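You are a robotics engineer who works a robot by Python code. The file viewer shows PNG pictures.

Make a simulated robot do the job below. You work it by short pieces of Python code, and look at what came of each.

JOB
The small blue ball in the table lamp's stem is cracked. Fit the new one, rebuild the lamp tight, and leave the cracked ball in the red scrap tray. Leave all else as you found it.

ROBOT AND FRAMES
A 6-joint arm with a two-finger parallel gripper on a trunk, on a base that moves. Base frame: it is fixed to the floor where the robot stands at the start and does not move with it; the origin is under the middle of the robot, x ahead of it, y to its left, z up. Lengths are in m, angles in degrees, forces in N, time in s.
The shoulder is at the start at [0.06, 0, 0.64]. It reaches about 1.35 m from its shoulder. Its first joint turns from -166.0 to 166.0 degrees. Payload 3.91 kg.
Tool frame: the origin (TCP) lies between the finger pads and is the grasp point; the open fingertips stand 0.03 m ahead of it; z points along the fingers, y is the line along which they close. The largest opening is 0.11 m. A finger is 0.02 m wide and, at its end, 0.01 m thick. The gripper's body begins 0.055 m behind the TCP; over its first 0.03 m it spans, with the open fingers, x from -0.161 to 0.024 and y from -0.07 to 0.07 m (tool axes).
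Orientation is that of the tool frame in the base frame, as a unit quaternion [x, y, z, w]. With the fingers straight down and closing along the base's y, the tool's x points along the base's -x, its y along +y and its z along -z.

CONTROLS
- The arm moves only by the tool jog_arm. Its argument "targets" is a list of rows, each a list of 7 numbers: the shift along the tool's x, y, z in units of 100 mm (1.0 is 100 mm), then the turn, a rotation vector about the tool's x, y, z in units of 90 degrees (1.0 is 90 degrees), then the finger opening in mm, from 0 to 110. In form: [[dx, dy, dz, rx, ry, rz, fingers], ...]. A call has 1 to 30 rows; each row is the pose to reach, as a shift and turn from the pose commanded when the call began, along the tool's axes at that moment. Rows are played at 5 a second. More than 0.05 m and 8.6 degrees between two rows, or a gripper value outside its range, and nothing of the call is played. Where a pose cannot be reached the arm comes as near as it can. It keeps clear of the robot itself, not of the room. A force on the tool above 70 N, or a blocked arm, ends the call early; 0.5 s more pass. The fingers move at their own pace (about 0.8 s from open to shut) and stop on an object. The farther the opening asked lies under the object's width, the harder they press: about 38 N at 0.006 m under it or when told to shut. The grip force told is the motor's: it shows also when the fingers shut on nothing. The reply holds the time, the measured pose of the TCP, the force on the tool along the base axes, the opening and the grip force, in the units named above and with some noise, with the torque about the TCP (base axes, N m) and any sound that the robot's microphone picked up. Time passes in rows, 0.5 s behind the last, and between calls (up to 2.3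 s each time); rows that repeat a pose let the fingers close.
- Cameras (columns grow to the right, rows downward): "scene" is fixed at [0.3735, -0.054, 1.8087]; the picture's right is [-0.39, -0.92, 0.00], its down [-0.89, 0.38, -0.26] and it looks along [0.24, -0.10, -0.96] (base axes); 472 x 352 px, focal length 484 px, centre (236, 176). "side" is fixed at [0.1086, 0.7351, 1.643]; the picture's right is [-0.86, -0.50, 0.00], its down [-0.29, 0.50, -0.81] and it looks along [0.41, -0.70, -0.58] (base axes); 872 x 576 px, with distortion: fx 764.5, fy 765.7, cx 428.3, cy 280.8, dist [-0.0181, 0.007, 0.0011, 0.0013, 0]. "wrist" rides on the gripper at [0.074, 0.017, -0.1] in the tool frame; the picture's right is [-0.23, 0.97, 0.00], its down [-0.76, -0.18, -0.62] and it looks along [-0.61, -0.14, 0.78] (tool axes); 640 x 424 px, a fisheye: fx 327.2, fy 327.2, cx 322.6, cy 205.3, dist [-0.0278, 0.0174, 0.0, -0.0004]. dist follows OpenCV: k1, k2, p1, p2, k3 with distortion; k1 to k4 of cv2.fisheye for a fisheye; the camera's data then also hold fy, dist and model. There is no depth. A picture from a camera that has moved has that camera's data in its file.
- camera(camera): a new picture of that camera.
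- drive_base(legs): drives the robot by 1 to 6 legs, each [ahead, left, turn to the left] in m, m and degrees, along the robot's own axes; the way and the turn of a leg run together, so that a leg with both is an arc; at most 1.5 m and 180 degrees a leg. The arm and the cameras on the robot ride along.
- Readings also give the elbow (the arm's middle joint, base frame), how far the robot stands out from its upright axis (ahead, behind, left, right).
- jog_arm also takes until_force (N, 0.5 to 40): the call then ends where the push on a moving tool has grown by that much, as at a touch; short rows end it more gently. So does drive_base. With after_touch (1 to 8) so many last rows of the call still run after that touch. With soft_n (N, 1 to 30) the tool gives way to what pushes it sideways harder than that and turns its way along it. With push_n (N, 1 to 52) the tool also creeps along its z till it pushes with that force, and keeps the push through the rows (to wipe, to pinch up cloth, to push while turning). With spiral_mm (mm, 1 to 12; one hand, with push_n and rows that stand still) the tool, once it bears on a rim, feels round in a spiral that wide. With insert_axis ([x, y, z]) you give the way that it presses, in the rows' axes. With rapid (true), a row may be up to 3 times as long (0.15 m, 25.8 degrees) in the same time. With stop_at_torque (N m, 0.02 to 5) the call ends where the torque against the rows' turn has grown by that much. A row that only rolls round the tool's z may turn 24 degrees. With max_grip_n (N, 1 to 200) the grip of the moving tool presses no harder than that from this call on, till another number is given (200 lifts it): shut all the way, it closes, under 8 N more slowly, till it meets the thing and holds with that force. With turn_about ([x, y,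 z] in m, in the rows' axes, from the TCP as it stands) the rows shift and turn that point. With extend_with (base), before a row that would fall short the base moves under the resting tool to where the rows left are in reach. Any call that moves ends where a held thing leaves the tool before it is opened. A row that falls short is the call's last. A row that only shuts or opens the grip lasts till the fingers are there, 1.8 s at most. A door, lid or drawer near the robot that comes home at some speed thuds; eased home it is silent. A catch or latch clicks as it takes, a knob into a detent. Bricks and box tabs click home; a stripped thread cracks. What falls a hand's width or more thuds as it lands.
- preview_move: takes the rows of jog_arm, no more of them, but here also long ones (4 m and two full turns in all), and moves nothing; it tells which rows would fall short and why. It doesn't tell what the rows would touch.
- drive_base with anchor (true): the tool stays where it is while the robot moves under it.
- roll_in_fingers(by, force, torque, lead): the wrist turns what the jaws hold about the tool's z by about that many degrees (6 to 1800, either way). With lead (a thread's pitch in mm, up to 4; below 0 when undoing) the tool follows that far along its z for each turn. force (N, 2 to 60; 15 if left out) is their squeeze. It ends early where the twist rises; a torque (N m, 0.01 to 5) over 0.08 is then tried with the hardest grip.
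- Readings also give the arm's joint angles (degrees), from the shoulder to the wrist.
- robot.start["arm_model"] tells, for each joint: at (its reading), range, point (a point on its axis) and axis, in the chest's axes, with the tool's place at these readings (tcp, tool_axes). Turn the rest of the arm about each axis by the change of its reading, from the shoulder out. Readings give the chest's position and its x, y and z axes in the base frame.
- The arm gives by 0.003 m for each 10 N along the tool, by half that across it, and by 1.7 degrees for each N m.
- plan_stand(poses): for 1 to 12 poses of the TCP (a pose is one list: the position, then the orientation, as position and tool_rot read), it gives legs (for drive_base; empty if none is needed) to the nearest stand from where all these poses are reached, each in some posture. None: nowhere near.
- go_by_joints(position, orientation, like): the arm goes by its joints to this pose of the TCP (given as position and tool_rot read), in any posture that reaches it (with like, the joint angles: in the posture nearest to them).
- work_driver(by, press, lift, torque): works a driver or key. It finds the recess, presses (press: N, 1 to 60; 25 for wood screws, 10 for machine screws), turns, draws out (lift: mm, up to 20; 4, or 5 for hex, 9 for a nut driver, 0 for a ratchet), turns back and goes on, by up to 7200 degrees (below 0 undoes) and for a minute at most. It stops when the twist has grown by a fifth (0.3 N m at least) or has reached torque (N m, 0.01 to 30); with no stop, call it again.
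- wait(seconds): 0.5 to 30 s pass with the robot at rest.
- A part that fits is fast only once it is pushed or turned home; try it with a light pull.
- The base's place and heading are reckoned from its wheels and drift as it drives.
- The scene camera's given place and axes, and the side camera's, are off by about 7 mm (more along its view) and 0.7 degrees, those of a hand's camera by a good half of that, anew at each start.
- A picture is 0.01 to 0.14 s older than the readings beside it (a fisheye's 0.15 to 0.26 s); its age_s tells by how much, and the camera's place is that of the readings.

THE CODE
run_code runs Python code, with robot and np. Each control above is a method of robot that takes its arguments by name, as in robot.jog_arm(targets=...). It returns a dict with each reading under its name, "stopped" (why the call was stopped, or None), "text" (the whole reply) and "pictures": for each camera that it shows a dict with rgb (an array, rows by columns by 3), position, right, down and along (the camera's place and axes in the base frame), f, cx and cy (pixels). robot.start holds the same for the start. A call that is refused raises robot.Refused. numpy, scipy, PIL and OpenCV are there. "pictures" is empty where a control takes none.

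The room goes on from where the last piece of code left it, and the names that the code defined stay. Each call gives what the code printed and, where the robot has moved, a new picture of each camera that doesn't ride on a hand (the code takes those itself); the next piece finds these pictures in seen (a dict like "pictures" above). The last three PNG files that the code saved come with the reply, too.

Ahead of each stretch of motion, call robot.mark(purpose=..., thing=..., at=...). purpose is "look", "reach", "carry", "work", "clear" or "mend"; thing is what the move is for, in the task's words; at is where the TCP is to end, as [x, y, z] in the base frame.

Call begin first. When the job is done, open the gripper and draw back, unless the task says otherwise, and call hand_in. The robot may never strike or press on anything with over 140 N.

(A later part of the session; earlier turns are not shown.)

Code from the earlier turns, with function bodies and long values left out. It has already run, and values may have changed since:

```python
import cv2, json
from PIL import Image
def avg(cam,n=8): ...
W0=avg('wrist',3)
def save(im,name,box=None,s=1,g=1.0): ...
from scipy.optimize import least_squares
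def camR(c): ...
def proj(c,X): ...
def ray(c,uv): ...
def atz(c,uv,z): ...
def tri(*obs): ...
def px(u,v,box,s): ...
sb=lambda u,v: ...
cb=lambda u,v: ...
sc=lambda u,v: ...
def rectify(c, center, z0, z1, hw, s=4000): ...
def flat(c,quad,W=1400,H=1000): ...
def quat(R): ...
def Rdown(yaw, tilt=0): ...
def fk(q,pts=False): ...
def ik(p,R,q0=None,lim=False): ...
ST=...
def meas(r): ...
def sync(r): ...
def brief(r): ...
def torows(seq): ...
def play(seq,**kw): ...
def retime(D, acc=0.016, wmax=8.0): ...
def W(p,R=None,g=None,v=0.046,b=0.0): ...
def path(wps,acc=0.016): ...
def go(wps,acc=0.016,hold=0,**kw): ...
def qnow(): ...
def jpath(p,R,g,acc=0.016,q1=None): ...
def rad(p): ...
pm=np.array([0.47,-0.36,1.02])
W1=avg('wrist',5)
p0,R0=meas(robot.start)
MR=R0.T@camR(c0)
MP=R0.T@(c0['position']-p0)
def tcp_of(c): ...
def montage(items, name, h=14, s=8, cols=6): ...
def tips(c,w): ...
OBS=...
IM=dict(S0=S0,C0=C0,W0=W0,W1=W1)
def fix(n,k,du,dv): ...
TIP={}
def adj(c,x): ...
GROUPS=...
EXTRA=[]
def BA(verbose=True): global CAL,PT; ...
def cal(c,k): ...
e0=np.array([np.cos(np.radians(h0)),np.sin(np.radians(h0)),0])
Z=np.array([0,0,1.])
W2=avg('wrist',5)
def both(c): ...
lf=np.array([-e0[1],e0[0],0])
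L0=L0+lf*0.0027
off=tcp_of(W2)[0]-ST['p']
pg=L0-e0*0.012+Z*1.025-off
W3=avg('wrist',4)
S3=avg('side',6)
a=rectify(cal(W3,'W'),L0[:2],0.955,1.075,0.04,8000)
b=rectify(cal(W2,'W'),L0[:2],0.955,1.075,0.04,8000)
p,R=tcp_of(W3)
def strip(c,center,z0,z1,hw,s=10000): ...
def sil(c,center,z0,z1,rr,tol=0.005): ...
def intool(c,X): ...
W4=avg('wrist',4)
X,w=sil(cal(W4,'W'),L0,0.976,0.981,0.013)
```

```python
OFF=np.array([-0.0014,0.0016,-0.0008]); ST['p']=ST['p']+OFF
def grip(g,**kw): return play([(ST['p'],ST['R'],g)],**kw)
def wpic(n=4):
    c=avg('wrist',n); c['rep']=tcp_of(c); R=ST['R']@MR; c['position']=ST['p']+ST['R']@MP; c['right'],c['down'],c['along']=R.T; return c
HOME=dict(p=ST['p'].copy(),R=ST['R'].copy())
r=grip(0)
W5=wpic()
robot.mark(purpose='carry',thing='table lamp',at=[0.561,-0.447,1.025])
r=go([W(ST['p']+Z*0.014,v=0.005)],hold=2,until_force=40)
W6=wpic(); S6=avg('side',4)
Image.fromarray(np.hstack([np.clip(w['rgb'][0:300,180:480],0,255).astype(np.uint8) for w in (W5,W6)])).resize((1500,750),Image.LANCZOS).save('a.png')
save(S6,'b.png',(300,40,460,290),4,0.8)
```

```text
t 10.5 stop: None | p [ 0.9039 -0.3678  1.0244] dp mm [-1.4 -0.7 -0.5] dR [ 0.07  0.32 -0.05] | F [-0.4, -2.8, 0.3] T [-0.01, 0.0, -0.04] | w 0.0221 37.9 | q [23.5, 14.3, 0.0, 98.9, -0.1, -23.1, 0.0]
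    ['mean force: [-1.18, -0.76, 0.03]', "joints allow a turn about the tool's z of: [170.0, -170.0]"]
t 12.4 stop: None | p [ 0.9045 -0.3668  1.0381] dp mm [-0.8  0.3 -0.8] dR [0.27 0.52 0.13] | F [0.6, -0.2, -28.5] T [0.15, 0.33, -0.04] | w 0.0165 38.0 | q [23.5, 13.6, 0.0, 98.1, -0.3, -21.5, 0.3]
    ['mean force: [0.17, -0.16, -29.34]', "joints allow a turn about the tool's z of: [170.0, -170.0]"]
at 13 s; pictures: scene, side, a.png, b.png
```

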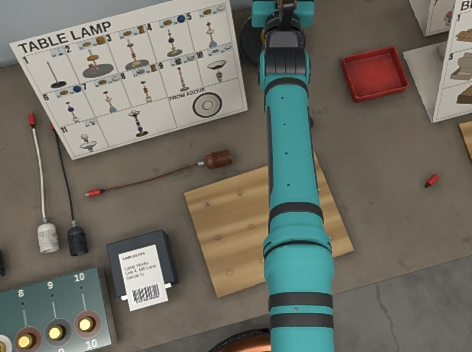

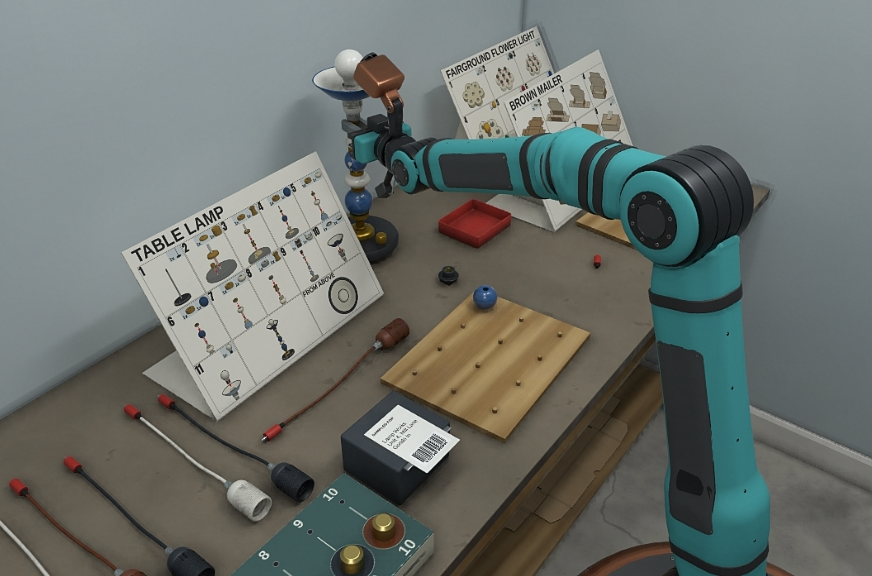

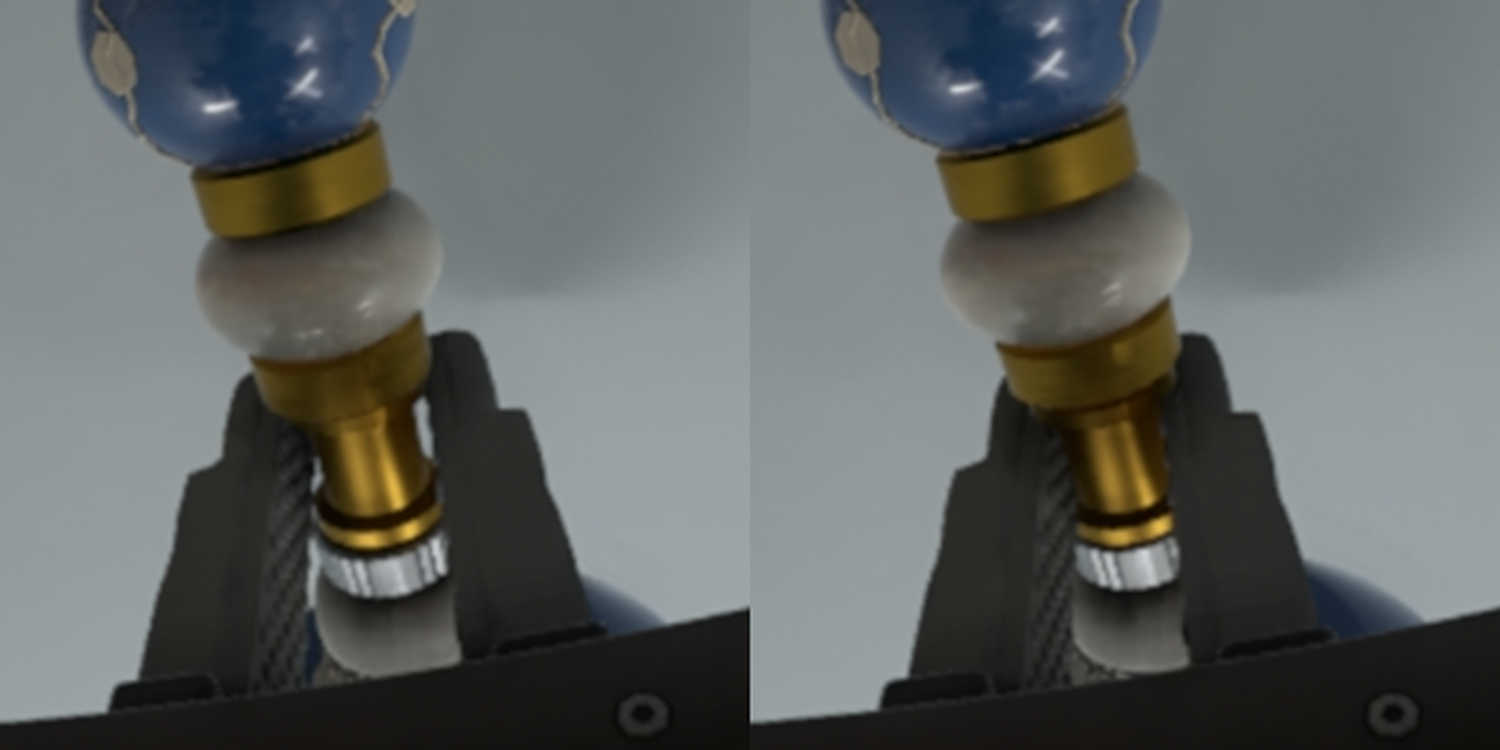

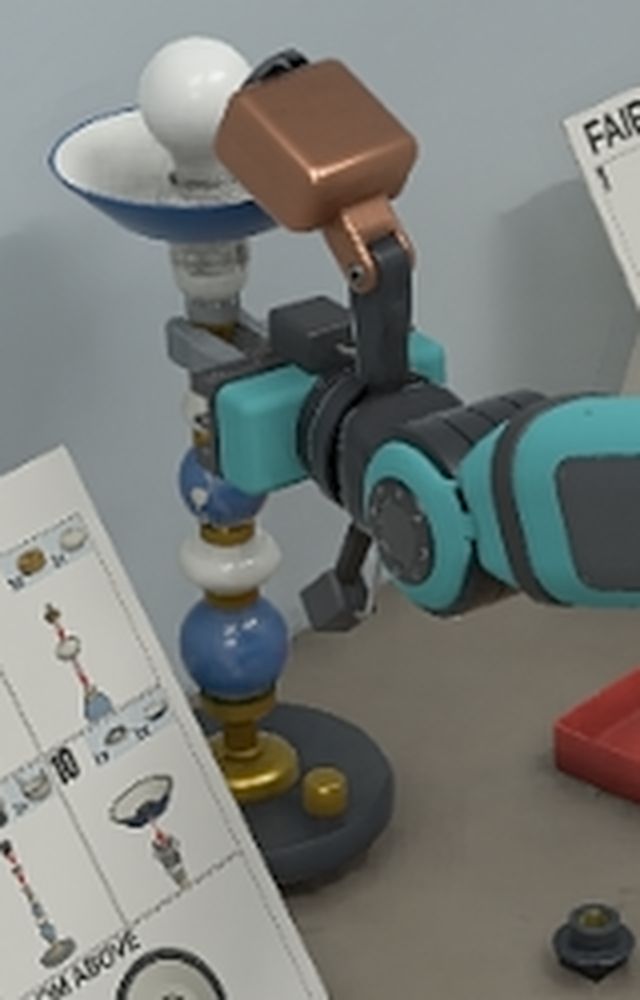

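```python
def ev(h): return np.array([np.cos(np.radians(h)),np.sin(np.radians(h)),0])
LW=np.array([0.505,-0.45,0]); hW=rad(LW); eW=ev(hW); zH=HOME['p'][2]
pW=LW-eW*0.012+Z*zH
robot.mark(purpose='carry',thing='table lamp',at=pW.tolist())
via=np.array([0.68,-0.435,zH+0.058])
wp=[W([*HOME['p'][:2],zH+0.058],v=0.02,b=0.025),W(via,Rdown(rad(via),90),v=0.03,b=0.08),W(pW+Z*0.055,Rdown(hW,90),v=0.03,b=0.03),W(pW+Z*0.02,v=0.015)]
s=path(wp,acc=0.006); print(len(s)); print(robot.preview_move(targets=torows(s[:30]))['text'])
r=go(wp,acc=0.006)
```

```text
24
every row is in reach
t 18.8 stop: None | p [ 0.4969 -0.4412  1.046 ] dp mm [0.3 0.3 1.1] dR [ 0.18  0.01 -0.3 ] | F [-1.2, -0.3, -29.3] T [0.35, 0.35, -0.01] | w 0.0165 38.3 | q [45.4, -14.9, 0.0, 128.4, 0.0, -23.5, 0.2]
    ["joints allow a turn about the tool's z of: [170.0, -170.0]"]
at 19 s; pictures: scene, side
```

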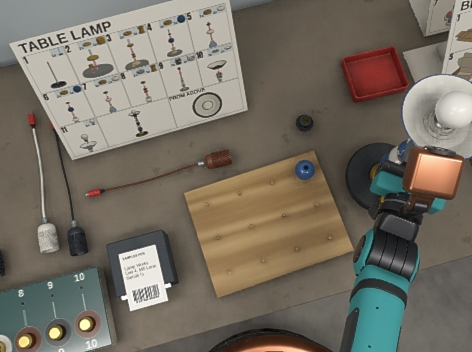

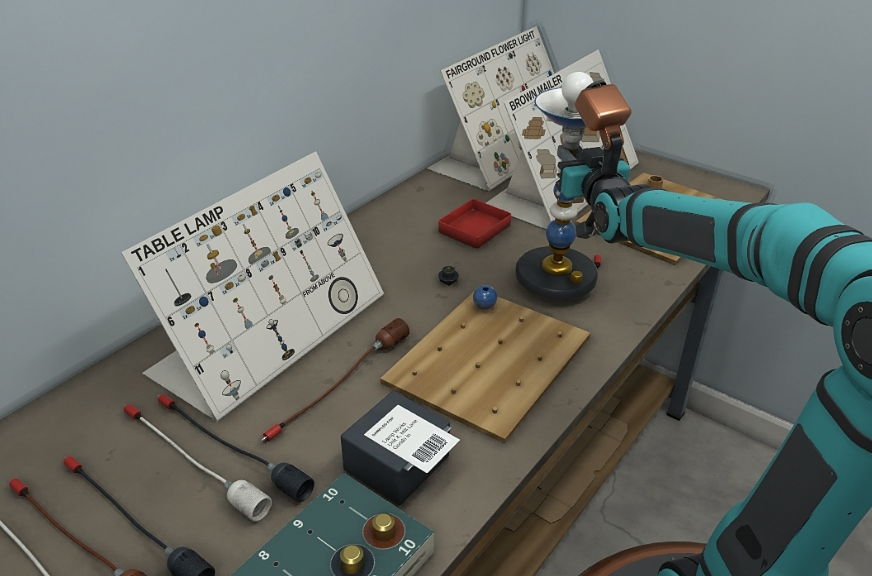

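```python
r=go([W(pW+Z*0.008,v=0.008),W(pW+Z*0.002,v=0.003)],acc=0.006,hold=2)
```

```text
t 20.3 stop: None | p [ 0.4948 -0.4406  1.0276] dp mm [-1.8  0.9  0.7] dR [ 0.18  0.01 -0.09] | F [-0.2, 0.2, -29.6] T [0.33, 0.31, 0.02] | w 0.0165 38.1 | q [45.5, -14.2, 0.0, 129.8, -0.2, -25.7, 0.4]
    ['mean force: [0.0, 0.17, -30.24]', "joints allow a turn about the tool's z of: [170.0, -170.0]"]
at 20 s; pictures: scene, side
```

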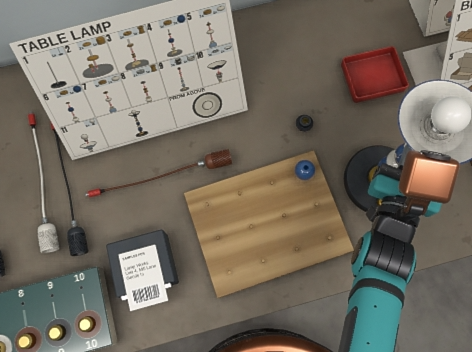

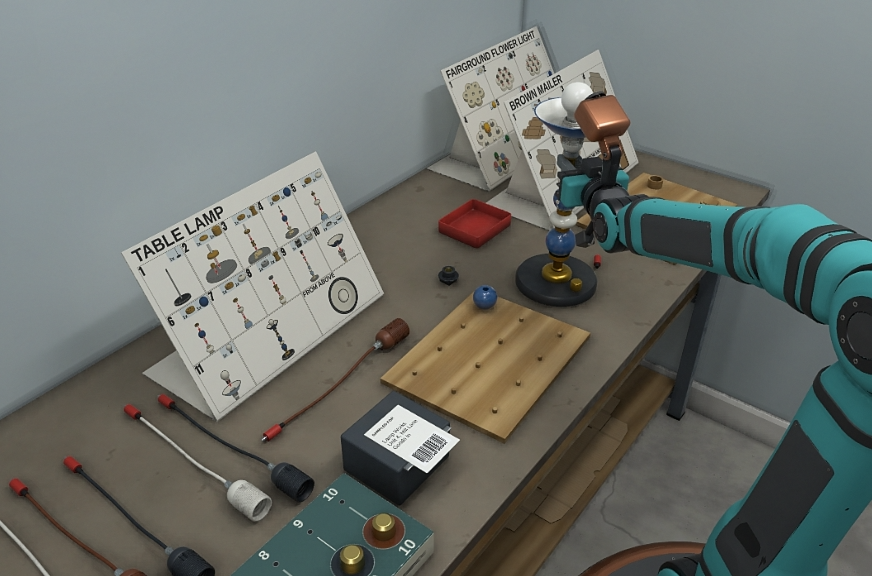

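```python
r=go([W(pW-Z*0.001,v=0.0012)],acc=0.006,hold=2)
```

```text
t 21.4 stop: None | p [ 0.4968 -0.4413  1.028 ] dp mm [0.2 0.2 4.1] dR [ 0.11  0.04 -0.01] | F [1.0, -1.4, -23.4] T [0.3, 0.36, 0.01] | w 0.0165 38.2 | q [45.4, -14.1, 0.0, 129.9, 0.0, -25.8, 0.1]
    ['mean force: [0.12, -1.9, -23.32]', "joints allow a turn about the tool's z of: [170.0, -170.0]"]
at 21 s; pictures: scene, side
```

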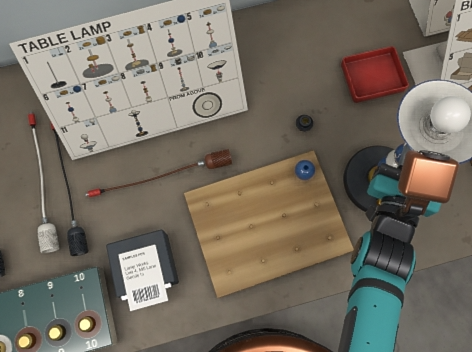

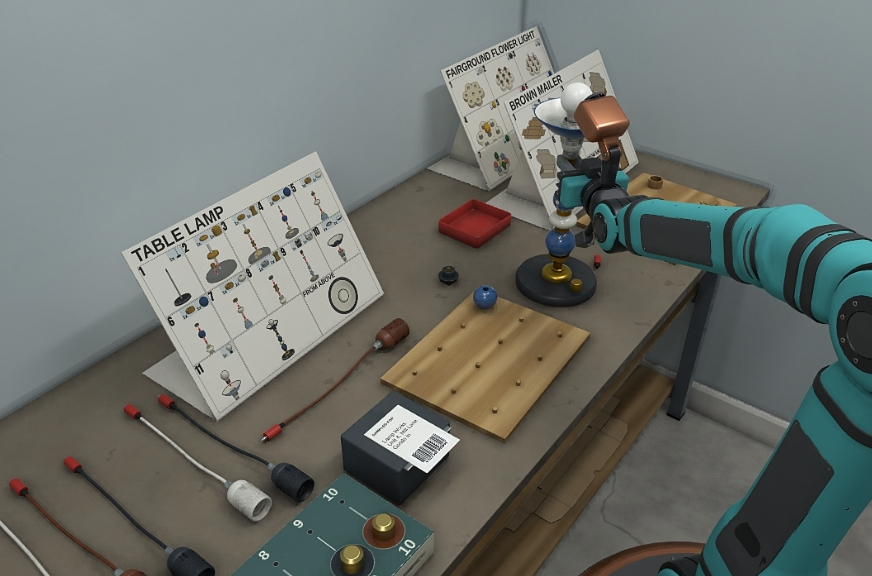

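```python
robot.mark(purpose='clear',thing='table lamp',at=(pW-eW*0.07).tolist())
r=play([(pW-Z*0.002,ST['R'],0),(pW-Z*0.002,ST['R'],76),(pW-Z*0.001,ST['R'],76)])
W7=wpic()
def boxpts(x0,x1,y0,y1,z0,z1,h=0.008):
    g=[np.linspace(a,b,max(2,int(np.ceil((b-a)/h))+1)) for a,b in((x0,x1),(y0,y1),(z0,z1))]
    return np.stack(np.meshgrid(*g),-1).reshape(-1,3)
def prism(poly,y0,y1):
    P=np.array(poly); E=np.vstack([np.linspace(P[i],P[(i+1)%len(P)],9) for i in range(len(P))])
    return np.array([[a,y,b] for a,b in E for y in np.linspace(y0,y1,9)])
BODY=np.vstack([boxpts(-.024,.024,-.07,.07,-.11,-.055),boxpts(-.05,-.024,-.02,.02,-.11,-.075),prism([(-.128,-.055),(-.166,-.08),(-.125,-.147),(-.09,-.12)],-.034,.034),
  boxpts(-.1,-.04,-.012,.012,-.15,-.122),boxpts(.06,.1,-.002,.038,-.13,-.088),boxpts(-.042,.042,-.05,.05,-.25,-.11,0.014)])
def fingers(w): return np.vstack([boxpts(-.01,.01,*sorted((s*w/2,s*(w/2+t))),a,b,0.005) for s in(-1,1) for t,a,b in((.01,.01,.03),(.018,-.055,.01))])
FULL=[(0.762,0.785,0.08),(0.785,0.83,0.03),(0.83,0.925,0.028),(0.925,0.975,0.022),(0.975,1.05,0.0185),(1.05,1.09,0.027),(1.085,1.10,0.055),(1.10,1.121,0.071),(1.12,1.176,0.027)]
def cyld(P,c,prof):
    rr=np.hypot(P[:,0]-c[0],P[:,1]-c[1]); d=1e9
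    for z0,z1,r0 in prof: d=np.minimum(d,np.hypot(np.maximum(rr-r0,0),np.maximum(np.maximum(z0-P[:,2],P[:,2]-z1),0)))
    return d.min()
def clear(seq,c,prof,arm=False):
    out=[]; q=qnow()
    for p,R,g in seq:
        B=p+BODY@R.T; F=p+fingers(max(g,20)/1000)@R.T; row=[cyld(B,c,prof),cyld(F,c,prof),B[:,2].min()-0.772]
        if arm:
            q,e=ik(p,R,q); pts=fk(q,True)[2]; row.append(cyld(np.linspace(pts[3],pts[4],40),c,prof)-0.058)
        out.append(row)
    return np.round(np.array(out).T*1000).astype(int)
for z0,z1,rr in((0.977,0.982,0.013),(0.992,0.995,0.0185)): print(sil(cal(W7,'W'),LW,z0,z1,rr))
Image.fromarray(rectify(cal(W7,'W'),LW[:2],0.955,1.075,0.04,8000)).save('a.png')
wp=[W(pW-eW*0.10+Z*0.005,Rdown(hW,85),b=0.05),W(LW-eW*0.135+Z*1.20,Rdown(hW,35),b=0.07),W(LW+Z*1.222,Rdown(hW,0))]
s=path(wp); print(len(s)); print(clear(s,LW,FULL,True)); print(robot.preview_move(targets=torows(s))['text'])
```

```text
t 23.5 stop: None | p [ 0.4963 -0.4421  1.0246] dp mm [-0.3 -0.6  0.7] dR [ 0.11  0.04 -0.16] | F [-0.6, -0.7, -0.2] T [0.0, 0.02, 0.0] | w 0.076 0.1 | q [45.4, -13.9, 0.0, 130.0, 0.1, -26.1, 0.0]
    ["joints allow a turn about the tool's z of: [170.0, -170.0]"]
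(array([ 0.5052, -0.4498,  0.    ]), np.float64(0.02659999999999984))
(array([ 0.5053, -0.4498,  0.    ]), np.float64(0.034499999999999795))
17
[[ 29  41  66  87  91  91  95 108 120 125 120 112 103  97  97 100 101]
 [ 19  20  35  45  40  30  28  32  40  48  54  56  41  24  18  19  19]
 [153 156 163 187 217 248 289 333 371 405 437 464 482 491 499 504 505]
 [113 131 160 179 184 184 189 200 212 217 213 206 197 189 183 177 174]]
every row is in reach
at 24 s; pictures: scene, side, a.png
```

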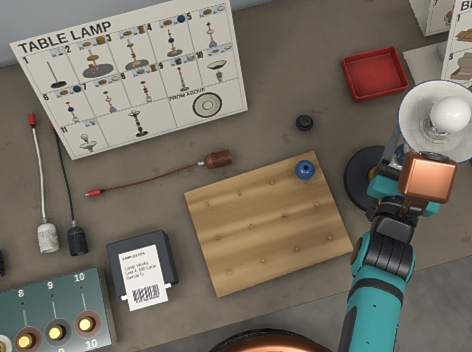

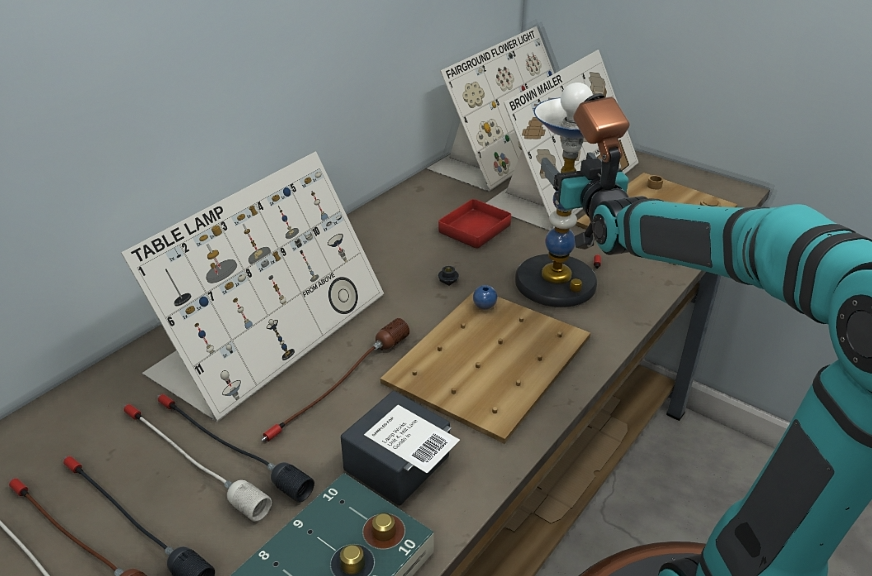

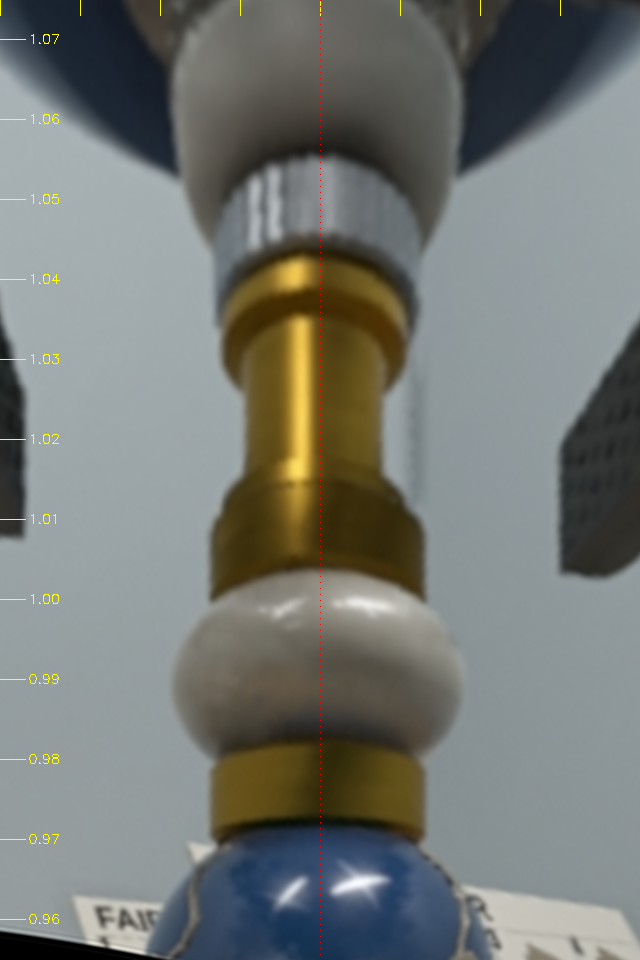

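```python
robot.mark(purpose='reach',thing='bulb',at=[0.505,-0.45,1.152])
r=play(s+[s[-1]])
W8=wpic(6); S8=avg('side',8); C8=avg('scene',6); print(W8['rep'][0]-ST['p'])
save(W8,'a.png',None,2)
save(S8,'b.png',(505,40,665,320),4,0.85)
```

```text
t 27.4 stop: None | p [ 0.5048 -0.4506  1.2227] dp mm [-0.2 -0.6  0.7] dR [-0.21  0.09  0.19] | F [0.6, -0.3, 0.9] T [0.01, -0.01, 0.01] | w 0.076 0.1 | q [45.4, 7.2, 0.0, 65.3, -0.2, 107.4, -0.3]
    ["joints allow a turn about the tool's z of: [150.0, -150.0]"]
[ 0.0008 -0.0007  0.0018]
at 27 s; pictures: scene, side, a.png, b.png
```

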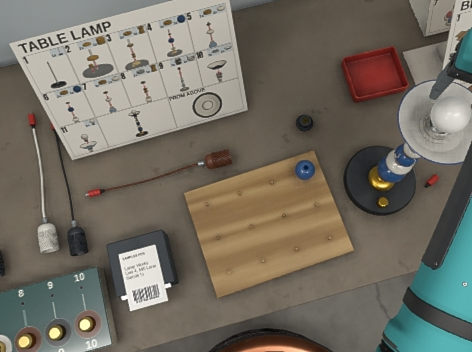

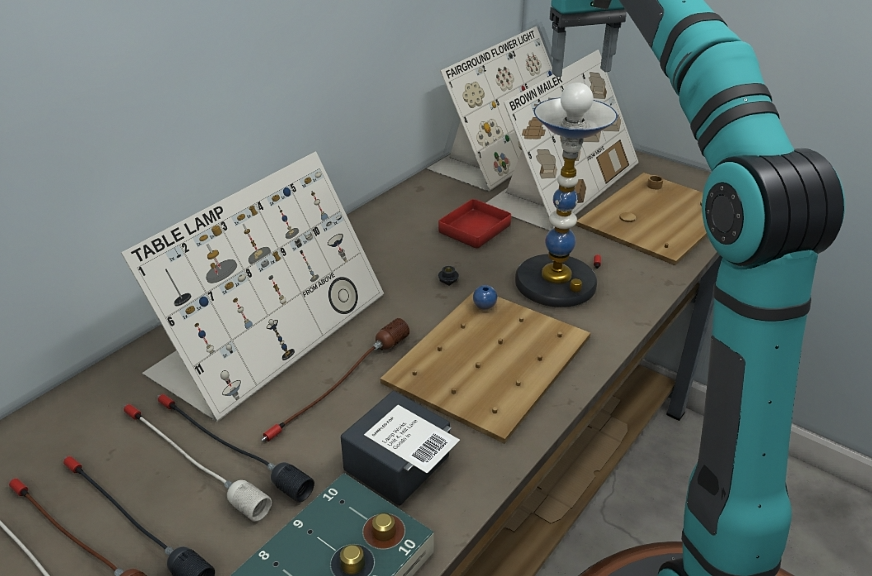

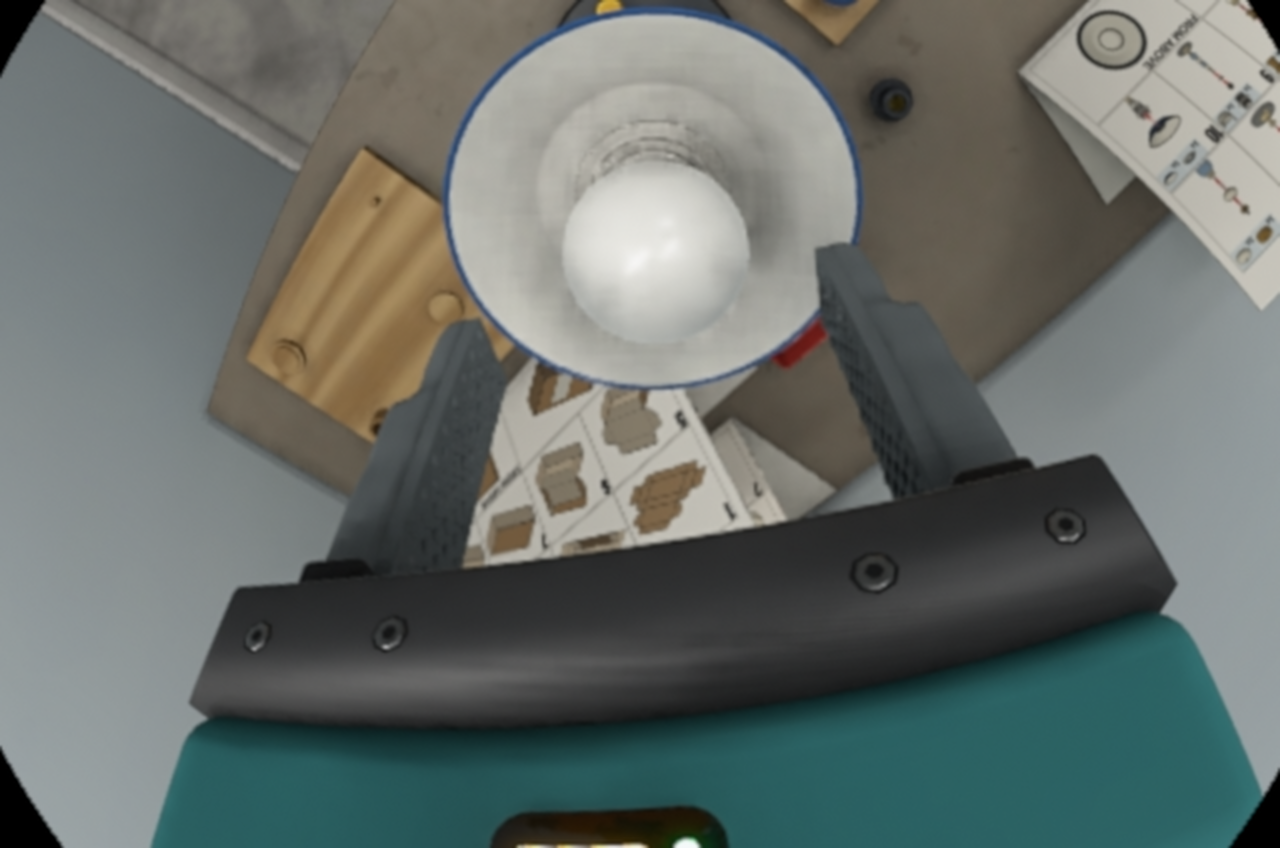

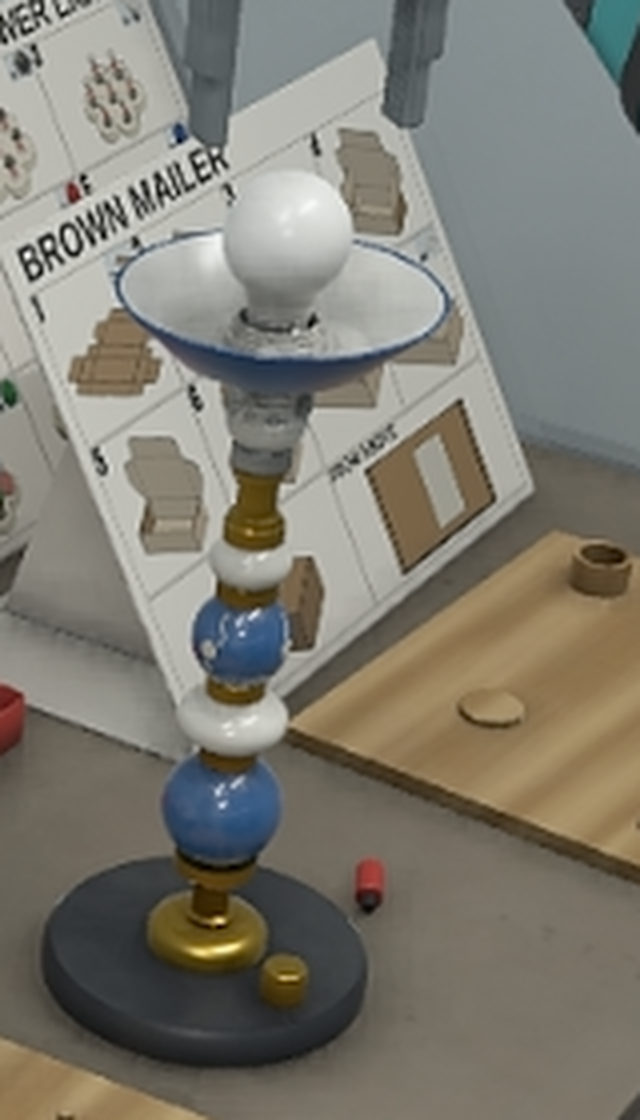

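```python
from scipy.ndimage import map_coordinates, gaussian_filter
def circ(X,r,a,ax=Z):
    u=np.cross(ax,[0,1,0]); u/=np.linalg.norm(u); v=np.cross(ax,u)
    return np.asarray(X)+r*(np.cos(a)[:,None]*(-u)+np.sin(a)[:,None]*(-v))
def sph(c,X,r,a):
    d=np.asarray(X)-c['position']; L=np.linalg.norm(d); d/=L
    u=np.cross(d,Z); u/=np.linalg.norm(u); v=np.cross(u,d)
    return np.asarray(X)-d*r*r/L+r*np.sqrt(1-(r/L)**2)*(np.cos(a)[:,None]*u+np.sin(a)[:,None]*v)
def edges(c,f,a,win,sign=0):
    uv=proj(c,f(a)); t=proj(c,f(a+0.01))-uv; t/=np.linalg.norm(t,axis=1)[:,None]; nn=np.c_[t[:,1],-t[:,0]]
    ce=proj(c,f(np.linspace(0,6.28,20))).mean(0); nn*=np.sign(((uv-ce)*nn).sum(1))[:,None]
    s=np.arange(-win,win+.01,0.1); Q=uv[:,None]+s[None,:,None]*nn[:,None]
    v=np.stack([map_coordinates(c['rgb'][...,k].astype(float),[Q[...,1],Q[...,0]],order=3,mode='nearest') for k in range(3)],-1)
    g=np.gradient(gaussian_filter(v,(0,4,0)),axis=1); g=np.linalg.norm(g,axis=2) if sign==0 else sign*g.sum(2)
    i=g.argmax(1); return Q[np.arange(len(a)),i],nn,g.max(1)
def fitshape(c,kind,X,r,free='xyr',arc=None,wins=(5,2.5,1.5),sign=0,show=None):
    a=np.radians(np.concatenate([np.arange(p,q,4) for p,q in (arc or [(0,360)])])); v=np.r_[X,r].astype(float); idx=['xyzr'.index(k) for k in free]
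    F=(lambda v,a: sph(c,v[:3],v[3],a)) if kind=='s' else (lambda v,a: circ(v[:3],v[3],a))
    for w in wins:
        E,nn,g=edges(c,lambda a:F(v,a),a,w,sign)
        def res(x):
            u=v.copy(); u[idx]=x; return ((proj(c,F(u,a))-E)*nn).sum(1)
        s=least_squares(res,v[idx],loss='cauchy',f_scale=0.3,x_scale=0.001); v[idx]=s.x
    if show is not None: show.append((proj(c,F(v,np.linspace(0,6.283,60))),E))
    return v,round(float(np.median(np.abs(s.fun))),2)
def overlay(c,name,sh,box=None,s=4,g=0.85,ret=False):
    if box is None:
        U=np.vstack([x[0] for x in sh]); box=(max(0,int(U[:,0].min())-20),max(0,int(U[:,1].min())-20),int(U[:,0].max())+20,int(U[:,1].max())+20)
    a=np.asarray(c['rgb'],np.float32)[box[1]:box[3],box[0]:box[2]]; a=cv2.resize(a,None,fx=s,fy=s,interpolation=cv2.INTER_LANCZOS4)
    a=np.ascontiguousarray(np.clip(255*(np.clip(a,0,255)/255)**g,0,255).astype(np.uint8))
    for uv,E in sh:
        for p in np.atleast_2d(uv): cv2.circle(a,tuple(np.round((p-box[:2]+0.5)*s-0.5).astype(int).tolist()),1,(0,255,0),-1)
        if E is not None:
            for p in E: cv2.circle(a,tuple(np.round((p-box[:2]+0.5)*s-0.5).astype(int).tolist()),0,(255,0,0),-1)
    if ret: return a
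    Image.fromarray(a).save(name)
print(circ([0,0,0],1,np.array([0,1.5708])))
sh=[]; c=cal(W8,'W')
print('bulb',fitshape(c,'s',[.505,-.45,1.146],0.027,'xyr',show=sh,sign=-1))
print('rim',fitshape(c,'c',[.505,-.45,1.118],0.069,'xyzr',show=sh,sign=-1))
overlay(c,'a.png',sh,s=5)
sh=[]; c=cal(S8,'S')
print('bulb S',fitshape(c,'s',[.505,-.45,1.146],0.027,'xzr',show=sh,arc=[(-30,210)]))
sh.append((proj(c,np.array([ST['p']+ST['R']@np.array([x,y*0.038,0.03]) for x in(-.01,.01) for y in(-1,1)])),None))
overlay(c,'b.png',sh,s=8)
# settled picture into the adjustment
IM['W8']=W8; c=cal(W8,'W'); items=[]
for n in ['b1_br','black','card_br','card_tr','b2_fl','b2_fr','disc','speg','step']:
    uv=proj(c,PT[n]); items.append((c,uv,n))
montage(items,'c.png',h=14,s=8,cols=5)
```

```text
[[ 1.  0.  0.]
 [-0.  1.  0.]]
bulb (array([ 0.5068, -0.4509,  1.146 ,  0.026 ]), 0.54)
rim (array([ 1.9363, -2.5736, -5.3302,  2.2536]), 0.13)
bulb S (array([ 0.507 , -0.45  ,  1.1458,  0.0271]), 0.1)
at 27 s; pictures: a.png, b.png, c.png
```

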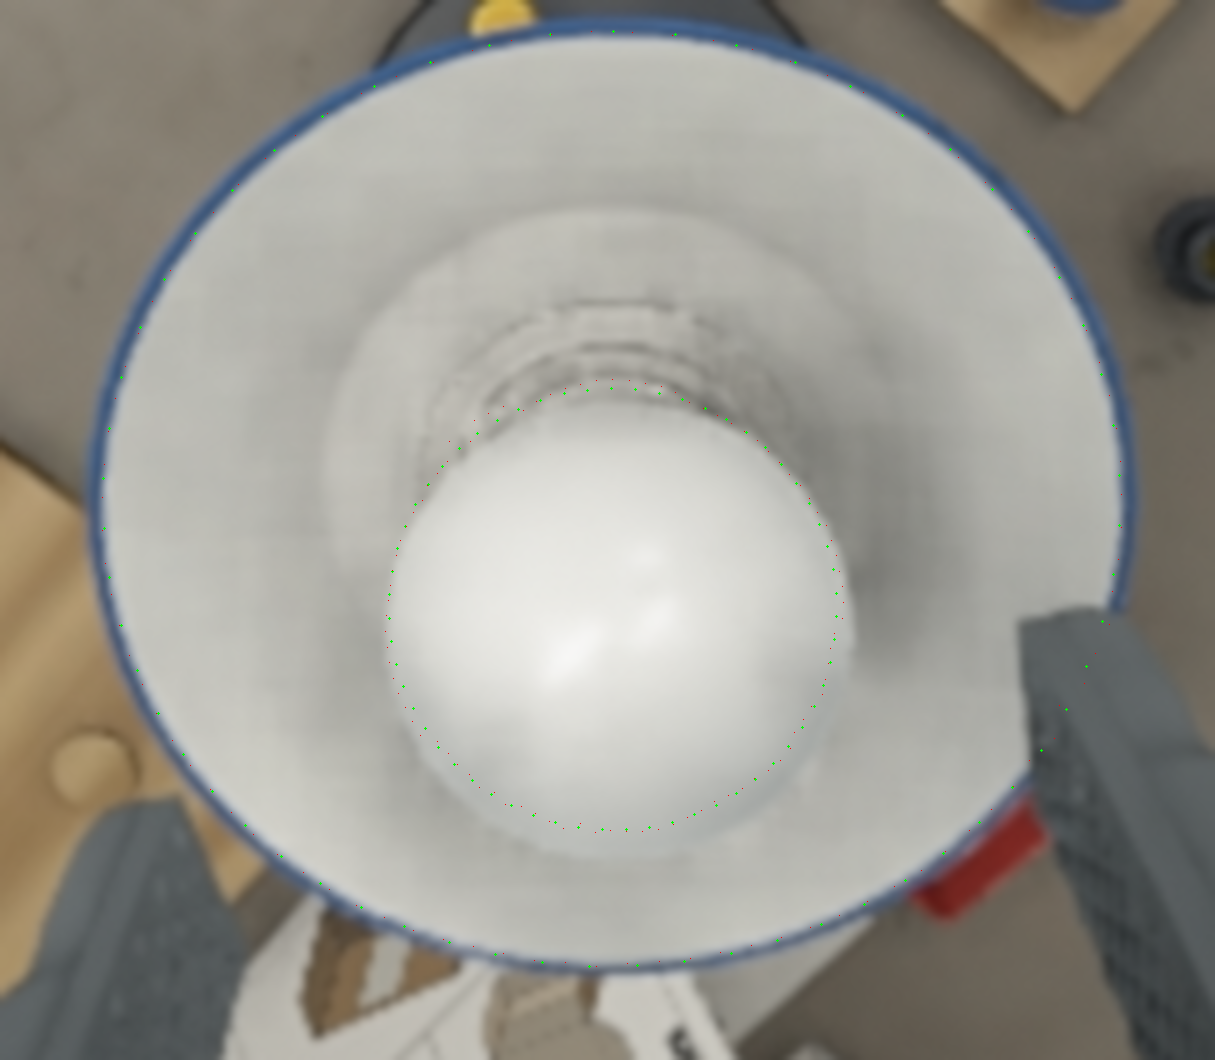

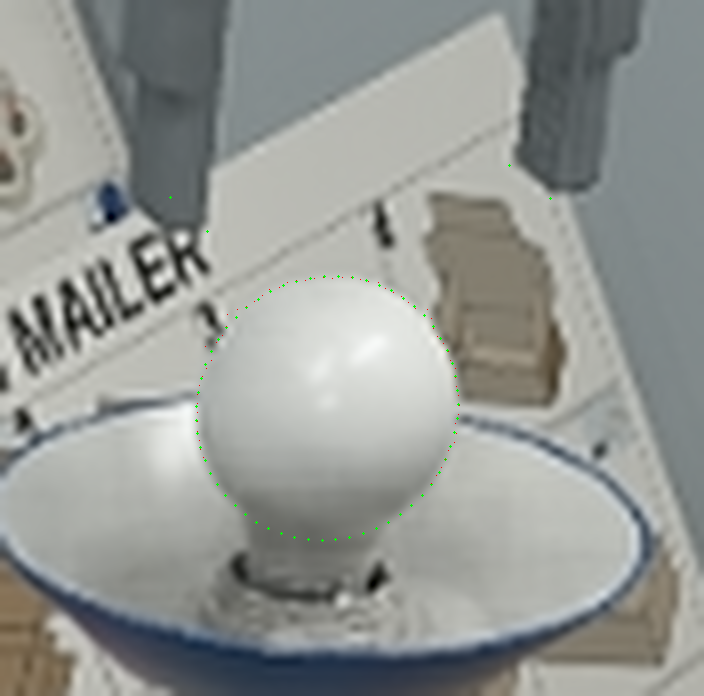

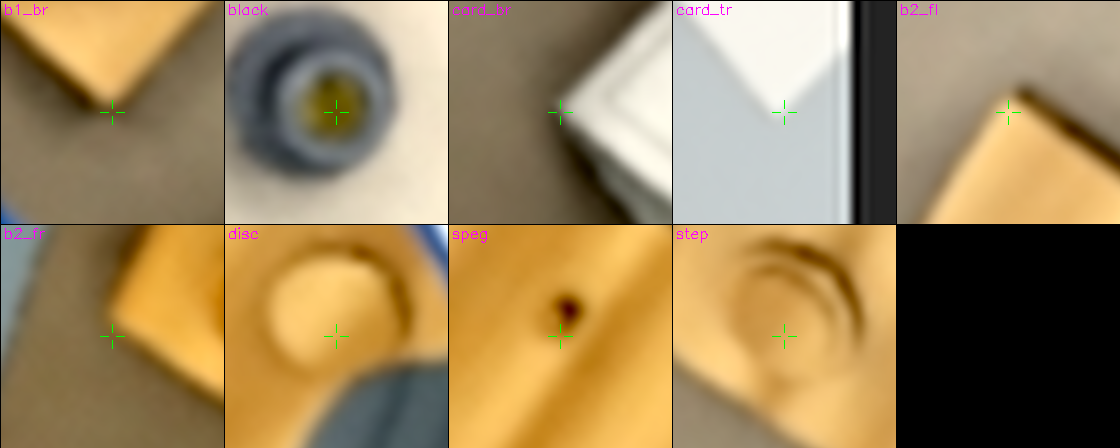

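```python
c=cal(W8,'W')
for n,d in dict(b1_br=(-.5,-.6),black=(-.6,-.9),card_br=(-.3,.1),card_tr=(-.4,1.3),b2_fl=(.7,-2.7),b2_fr=(-.6,-2.6),disc=(-.6,-2.5),speg=(.3,-2.3),step=(-.1,-1.7)).items():
    OBS[n]['W8']=proj(c,PT[n])+d
def setpose(c,p,R): c['position']=p+R@MP; c['right'],c['down'],c['along']=(R@MR).T
setpose(W0,p0+OFF,R0)
qa,_=ik(p0,R0,[75.6,-6.4,106.2,0,80.1,-75.5]); qb,_=ik(pm,Rdown(rad(pm),28))
pl,Rl=fk(qb+(qa-qb)*0.7*0.024); print(pl); setpose(W1,pl+OFF,Rl)
PRI={'W1':(0.002,0.6)}
import inspect
def BA(verbose=True):
    global CAL,PT,PER
    names=list(OBS); wk=[k for k in IM if k[0]=='W']
    X0=np.array([PT[n] if n in PT else tri(*[(IM[k],uv) for k,uv in OBS[n].items()])[0] for n in names])
    def unpack(x):
        cal=dict(S=x[0:6],C=x[6:12],W=x[12:18],f=x[18:21]); o=21
        per={k:x[o+6*i:o+6*i+6] for i,k in enumerate(wk)}; o+=6*len(wk)
        return cal,per,dict(zip(names,x[o:].reshape(-1,3)))
    def res(x,show=False):
        cal,per,pt=unpack(x); cams={k:adj(c,cal[k[0]]+(per[k] if k in per else 0)) for k,c in IM.items()}
        r=[]
        for k in cams:
            ns=[n for n in names if k in OBS[n]]
            if not ns: continue
            e=np.atleast_2d(proj(cams[k],np.array([pt[n] for n in ns])))-np.array([OBS[n][k] for n in ns],float)
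            r.append(e.ravel()/(0.45 if k[0]=='W' else 0.3))
            if show: print(k,'rms',np.round(np.sqrt((e**2).mean()),2),[(n,np.round(a,1).tolist()) for n,a in zip(ns,e) if np.abs(a).max()>0.9])
        for k,(w,uvs) in TIP.items():
            p,R=tcp_of(IM[k]); f=cal['f']
            X=[p+R@np.array([xx*(0.01+f[0]),y*(w/2+f[1]),0.03+f[2]]) for y in(-1,1) for xx in (1,-1)]
            r.append((proj(adj(IM[k],cal['W']),X)-uvs).ravel()/0.6)
        for k,(a,b) in dict(S=(.007,.7),C=(.007,.7),W=(.004,.4)).items(): r.append(cal[k]/np.r_[a*.7,a*.7,a*1.3,[np.radians(b*.7)]*3])
        r.append(cal['f']/[.001,.002,.001])
        for k in per:
            a,b=PRI.get(k,(0.0006,0.1)); r.append(per[k]/np.r_[[a]*3,[np.radians(b)]*3])
        for g in GROUPS.values():
            z=np.array([pt[n][2] for n in g]); r.append((z-z.mean())/0.0005)
        r.append((pt['bigball'][:2]-pt['white'][:2])/0.0005)
        for f in EXTRA: r.append(np.atleast_1d(f(cal,pt)))
        return np.concatenate(r)
    x0=np.r_[CAL['S'],CAL['C'],CAL['W'],CAL['f'],np.zeros(6*len(wk)),X0.ravel()]
    s=least_squares(res,x0,loss='soft_l1',f_scale=2,x_scale=0.001)
    CAL,PER,PT=unpack(s.x); cov=np.linalg.inv(s.jac.T@s.jac); sd=np.sqrt(np.diag(cov))[21+6*len(wk):].reshape(-1,3)
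    res(s.x,True)
    for k in 'SCW': print(k,CAL[k][:3]*1000,np.degrees(CAL[k][3:]))
    for k in PER: print(k,np.round(PER[k][:3]*1000,1),np.round(np.degrees(PER[k][3:]),2))
    print(CAL['f'])
    if verbose:
        for n,e in zip(names,sd): print(n,PT[n],np.round(e*1000,1))
# bulb and shade rim as common points
sh=[]
v,e=fitshape(cal(W8,'W'),'s',[.5088,-.4505,1.146],0.027,'xyr',show=sh,wins=(2.5,1.5),arc=[(0,360)]); print(v,e)
box=(int(sh[0][0][:,0].min())-20,int(sh[0][0][:,1].min())-20)
overlay(cal(W8,'W'),'a.png',sh,s=7)
vw,e=fitshape(cal(W8,'W'),'c',[.505,-.45,1.118],0.069,'xyr',sign=-1); print('rim W',vw,e)
sh=[]
vs,e=fitshape(cal(S8,'S'),'c',[.507,-.45,1.117],0.069,'xzr',sign=-1,wins=(2,1.2),show=sh); print('rim S',vs,e)
vc,e=fitshape(cal(C8,'C'),'c',[.507,-.45,1.117],0.069,'xyr',sign=-1,wins=(3,1.2),arc=[(20,200)]); print('rim C',vc,e)
overlay(cal(S8,'S'),'b.png',sh,s=8)
OBS['rim']=dict(W8=proj(cal(W8,'W'),vw[:3]),S0=proj(cal(S8,'S'),vs[:3]))
BA()
```

```text
[ 0.4663 -0.364   1.0191]
[ 0.5086 -0.4496  1.146   0.0268] 0.46
rim W [ 0.5089 -0.4535  1.118   0.069 ] 0.13
rim S [ 0.5068 -0.45    1.1205  0.0681] 0.11
rim C [ 0.509  -0.4544  1.117   0.069 ] 0.09
S0 rms 0.17 []
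C0 rms 0.17 []
W0 rms 0.26 []
W1 rms 0.34 [('b2_fr', [-0.4, -1.0])]
W8 rms 0.26 []
S [-0.3277  1.1092 -2.1747] [-0.0337  0.1865  0.139 ]
C [ 0.1675 -0.8882 -7.6221] [ 0.0988 -0.3359  0.0685]
W [-1.1114 -1.1906  0.8531] [-0.3404  0.2705 -0.0759]
W0 [-0.   0.2 -0. ] [-0.01 -0.02  0.16]
W1 [ 6.4 -1.8  0.3] [-0.22 -0.09  0.65]
W8 [-0.4 -0.1 -0. ] [-0.02  0.05 -0.17]
[-0.0004  0.0009 -0.0001]
b1_fr [ 0.3898 -0.3285  0.7701] [1.2 1.3 2. ]
b1_fl [ 0.4128 -0.022   0.7699] [1.5 1.8 1.9]
b1_bl [ 0.6498 -0.0379  0.7702] [1.8 1.9 2. ]
b1_br [ 0.6272 -0.3473  0.7702] [1.6 1.4 2. ]
black [ 0.6954 -0.356   0.7856] [1.7 1.4 2.1]
card_br [ 0.7803 -0.2498  0.7631] [2.  1.7 2.2]
card_tr [ 0.928  -0.2659  1.0242] [2.3 1.7 1.9]
mail_bl [ 0.583  -0.6324  0.7636] [1.6 2.1 2.5]
b2_bl [ 0.5532 -0.682   0.7698] [1.5 1.8 2. ]
b2_fl [ 0.3198 -0.6369  0.7704] [1.2 1.2 1.9]
b2_fr [ 0.2609 -0.9407  0.7701] [1.4 2.4 2. ]
disc [ 0.4585 -0.7536  0.774 ] [1.4 1.7 2.2]
speg [ 0.3525 -0.6793  0.7752] [1.2 1.3 2. ]
cupst [ 0.451  -0.9262  0.7912] [ 2.3 10.1  5.4]
plug [ 0.4608 -0.5632  0.7676] [1.2 1.1 2.1]
bigball [ 0.9169 -0.3736  0.8592] [2.3 1.8 2.2]
white [ 0.9167 -0.3734  0.9077] [2.3 1.7 2.1]
peg0 [ 0.6057 -0.0762  0.7759] [1.7 1.8 2. ]
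peg1 [ 0.6008 -0.1518  0.7758] [1.6 1.7 2. ]
peg2 [ 0.595  -0.2274  0.7763] [1.6 1.6 2. ]
peg4 [ 0.5285 -0.0704  0.7761] [1.6 1.7 2. ]
peg5 [ 0.523  -0.1462  0.7762] [1.5 1.6 2. ]
peg6 [ 0.5175 -0.2218  0.7761] [1.4 1.5 2. ]
peg7 [ 0.5113 -0.2968  0.7761] [1.4 1.4 2. ]
peg8 [ 0.4517 -0.0651  0.7764] [1.5 1.7 2. ]
peg9 [ 0.4454 -0.14    0.7762] [1.4 1.6 2. ]
peg10 [ 0.4399 -0.2161  0.7759] [1.4 1.5 2. ]
peg11 [ 0.4341 -0.2912  0.7762] [1.3 1.4 2. ]
ball [ 0.5888 -0.3033  0.7925] [1.5 1.6 2.2]
step [ 0.3133 -0.9069  0.7761] [1.4 2.6 2.3]
rim [ 0.5086 -0.4542  1.1177] [0.9 1.  1.9]
at 27 s; pictures: a.png, b.png
```

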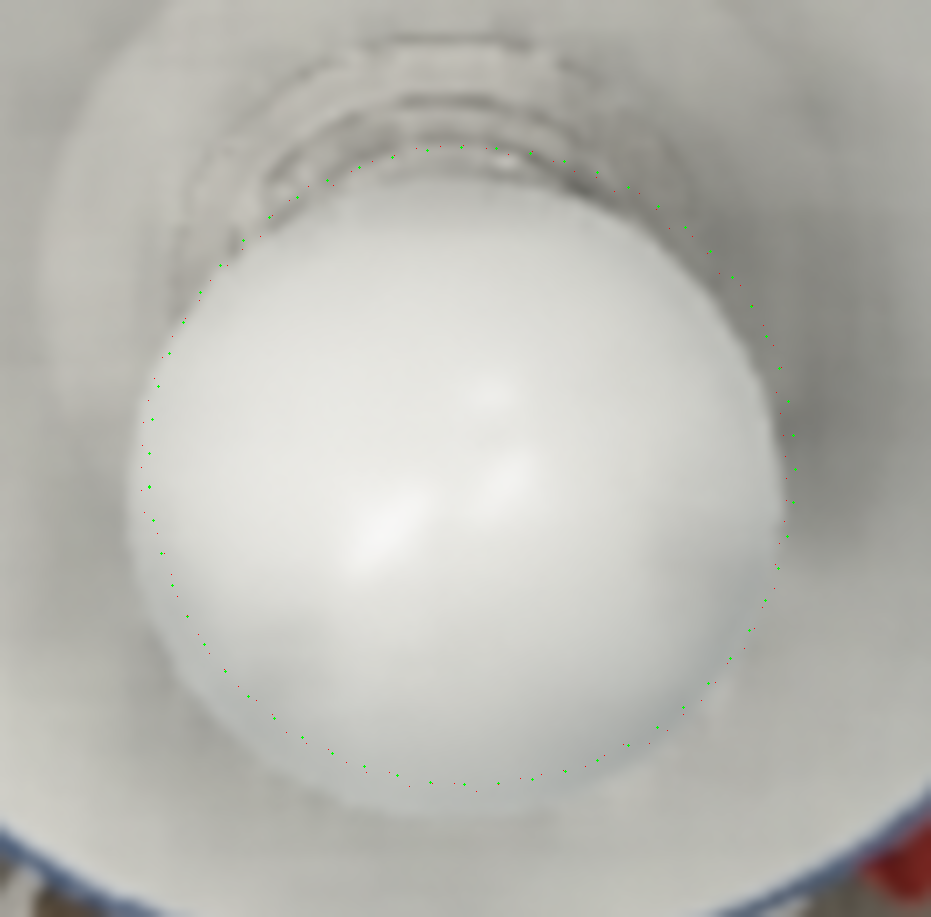

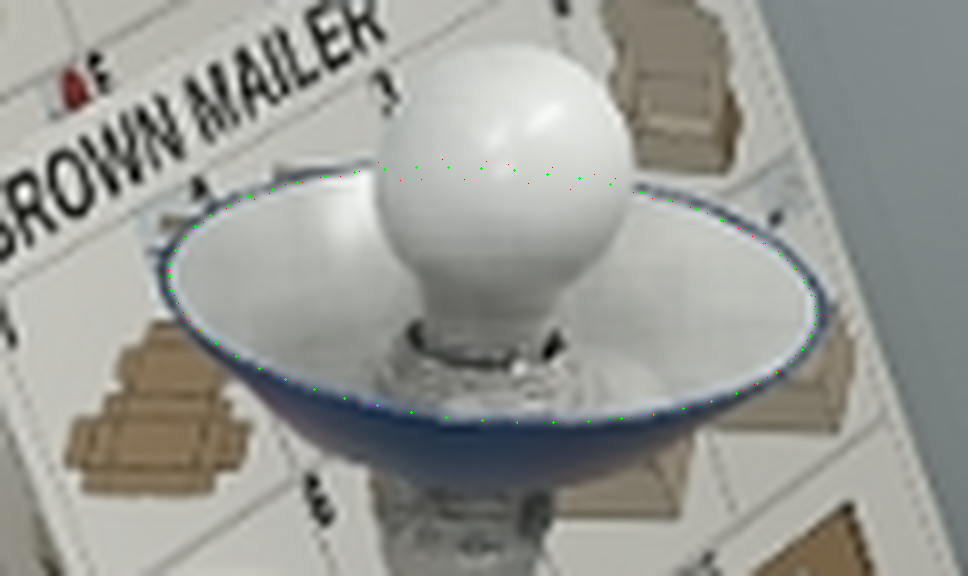

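```python
setpose(W1,pm+OFF,Rdown(rad(pm),28)); PRI={}
OBS['bulb']=dict(W8=px(457,497.5,box,7),S0=proj(cal(S8,'S'),[0.507,-0.45,1.1458]))
cS=adj(S8,np.r_[np.array([1.3058,2.436,-2.9164])/1000,np.radians([0.0558,0.1034,0.1277])]); OBS['bulb']['S0']=proj(cS,[0.507,-0.45,1.1458])
BA(False); print(PT['bulb'],PT['rim'],PT['bigball'],PT['b1_fr'],PT['cupst'])
for z0,z1,rr in((0.972,0.98,0.013),): 
    X,w=sil(cal(W7,'W'),LW,z0,z1,rr); print(X,w)
def topview(c,center,z,hw,s=8000):
    us=np.arange(-hw,hw,1/s); U,V=np.meshgrid(us,us)
    X=np.stack([center[0]-V,center[1]-U,np.full_like(U,z)],-1).reshape(-1,3)
    uv=proj(c,X).reshape(U.shape+(2,)).astype(np.float32)
    t=cv2.remap(np.asarray(c['rgb'],np.float32),uv[...,0],uv[...,1],cv2.INTER_LANCZOS4)
    lo,hi=np.percentile(t,[0.5,99.5]); im=np.ascontiguousarray((np.clip((t-lo)/(hi-lo),0,1)*255).astype(np.uint8))
    m=int(hw*s); im[::8,m]=(255,0,0); im[m,::8]=(255,0,0)
    for u in np.arange(-np.floor(hw*100)/100,hw,0.01):
        x=int(round((u+hw)*s)); cv2.line(im,(x,m-4),(x,m+4),(255,0,0),1); cv2.line(im,(m-4,x),(m+4,x),(255,0,0),1)
    return im
Image.fromarray(topview(cal(W8,'W'),PT['bulb'],1.092,0.05,10000)).save('a.png')
Image.fromarray(rectify(cal(S8,'S'),PT['bulb'][:2],0.76,1.18,0.09,3000)).save('b.png')
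save(C8,'c.png',(392,70,472,170),10)
```

```text
S0 rms 0.18 []
C0 rms 0.17 []
W0 rms 0.3 []
W1 rms 0.34 [('b2_fr', [-0.4, -0.9])]
W8 rms 0.26 []
S [-0.3198 -0.0876 -1.8831] [-0.0482  0.1946  0.1639]
C [-0.2488 -1.0268 -7.8529] [ 0.0911 -0.317   0.089 ]
W [-1.3542 -1.0941  0.632 ] [-0.2944  0.3575 -0.1065]
W0 [ 0.   0.5 -0.1] [-0.07 -0.04  0.2 ]
W1 [ 0.5 -0.6  0.4] [ 0.07  0.04 -0.07]
W8 [-1.  -0.  -0.3] [-0.04  0.02 -0.1 ]
[-0.0004  0.001   0.0001]
[ 0.5088 -0.4543  1.1438] [ 0.508  -0.4541  1.1186] [ 0.916  -0.3731  0.8608] [ 0.3897 -0.3281  0.7714] [ 0.4503 -0.9238  0.793 ]
[ 0.5053 -0.4498  0.    ] 0.02669999999999984
at 27 s; pictures: a.png, b.png, c.png
```

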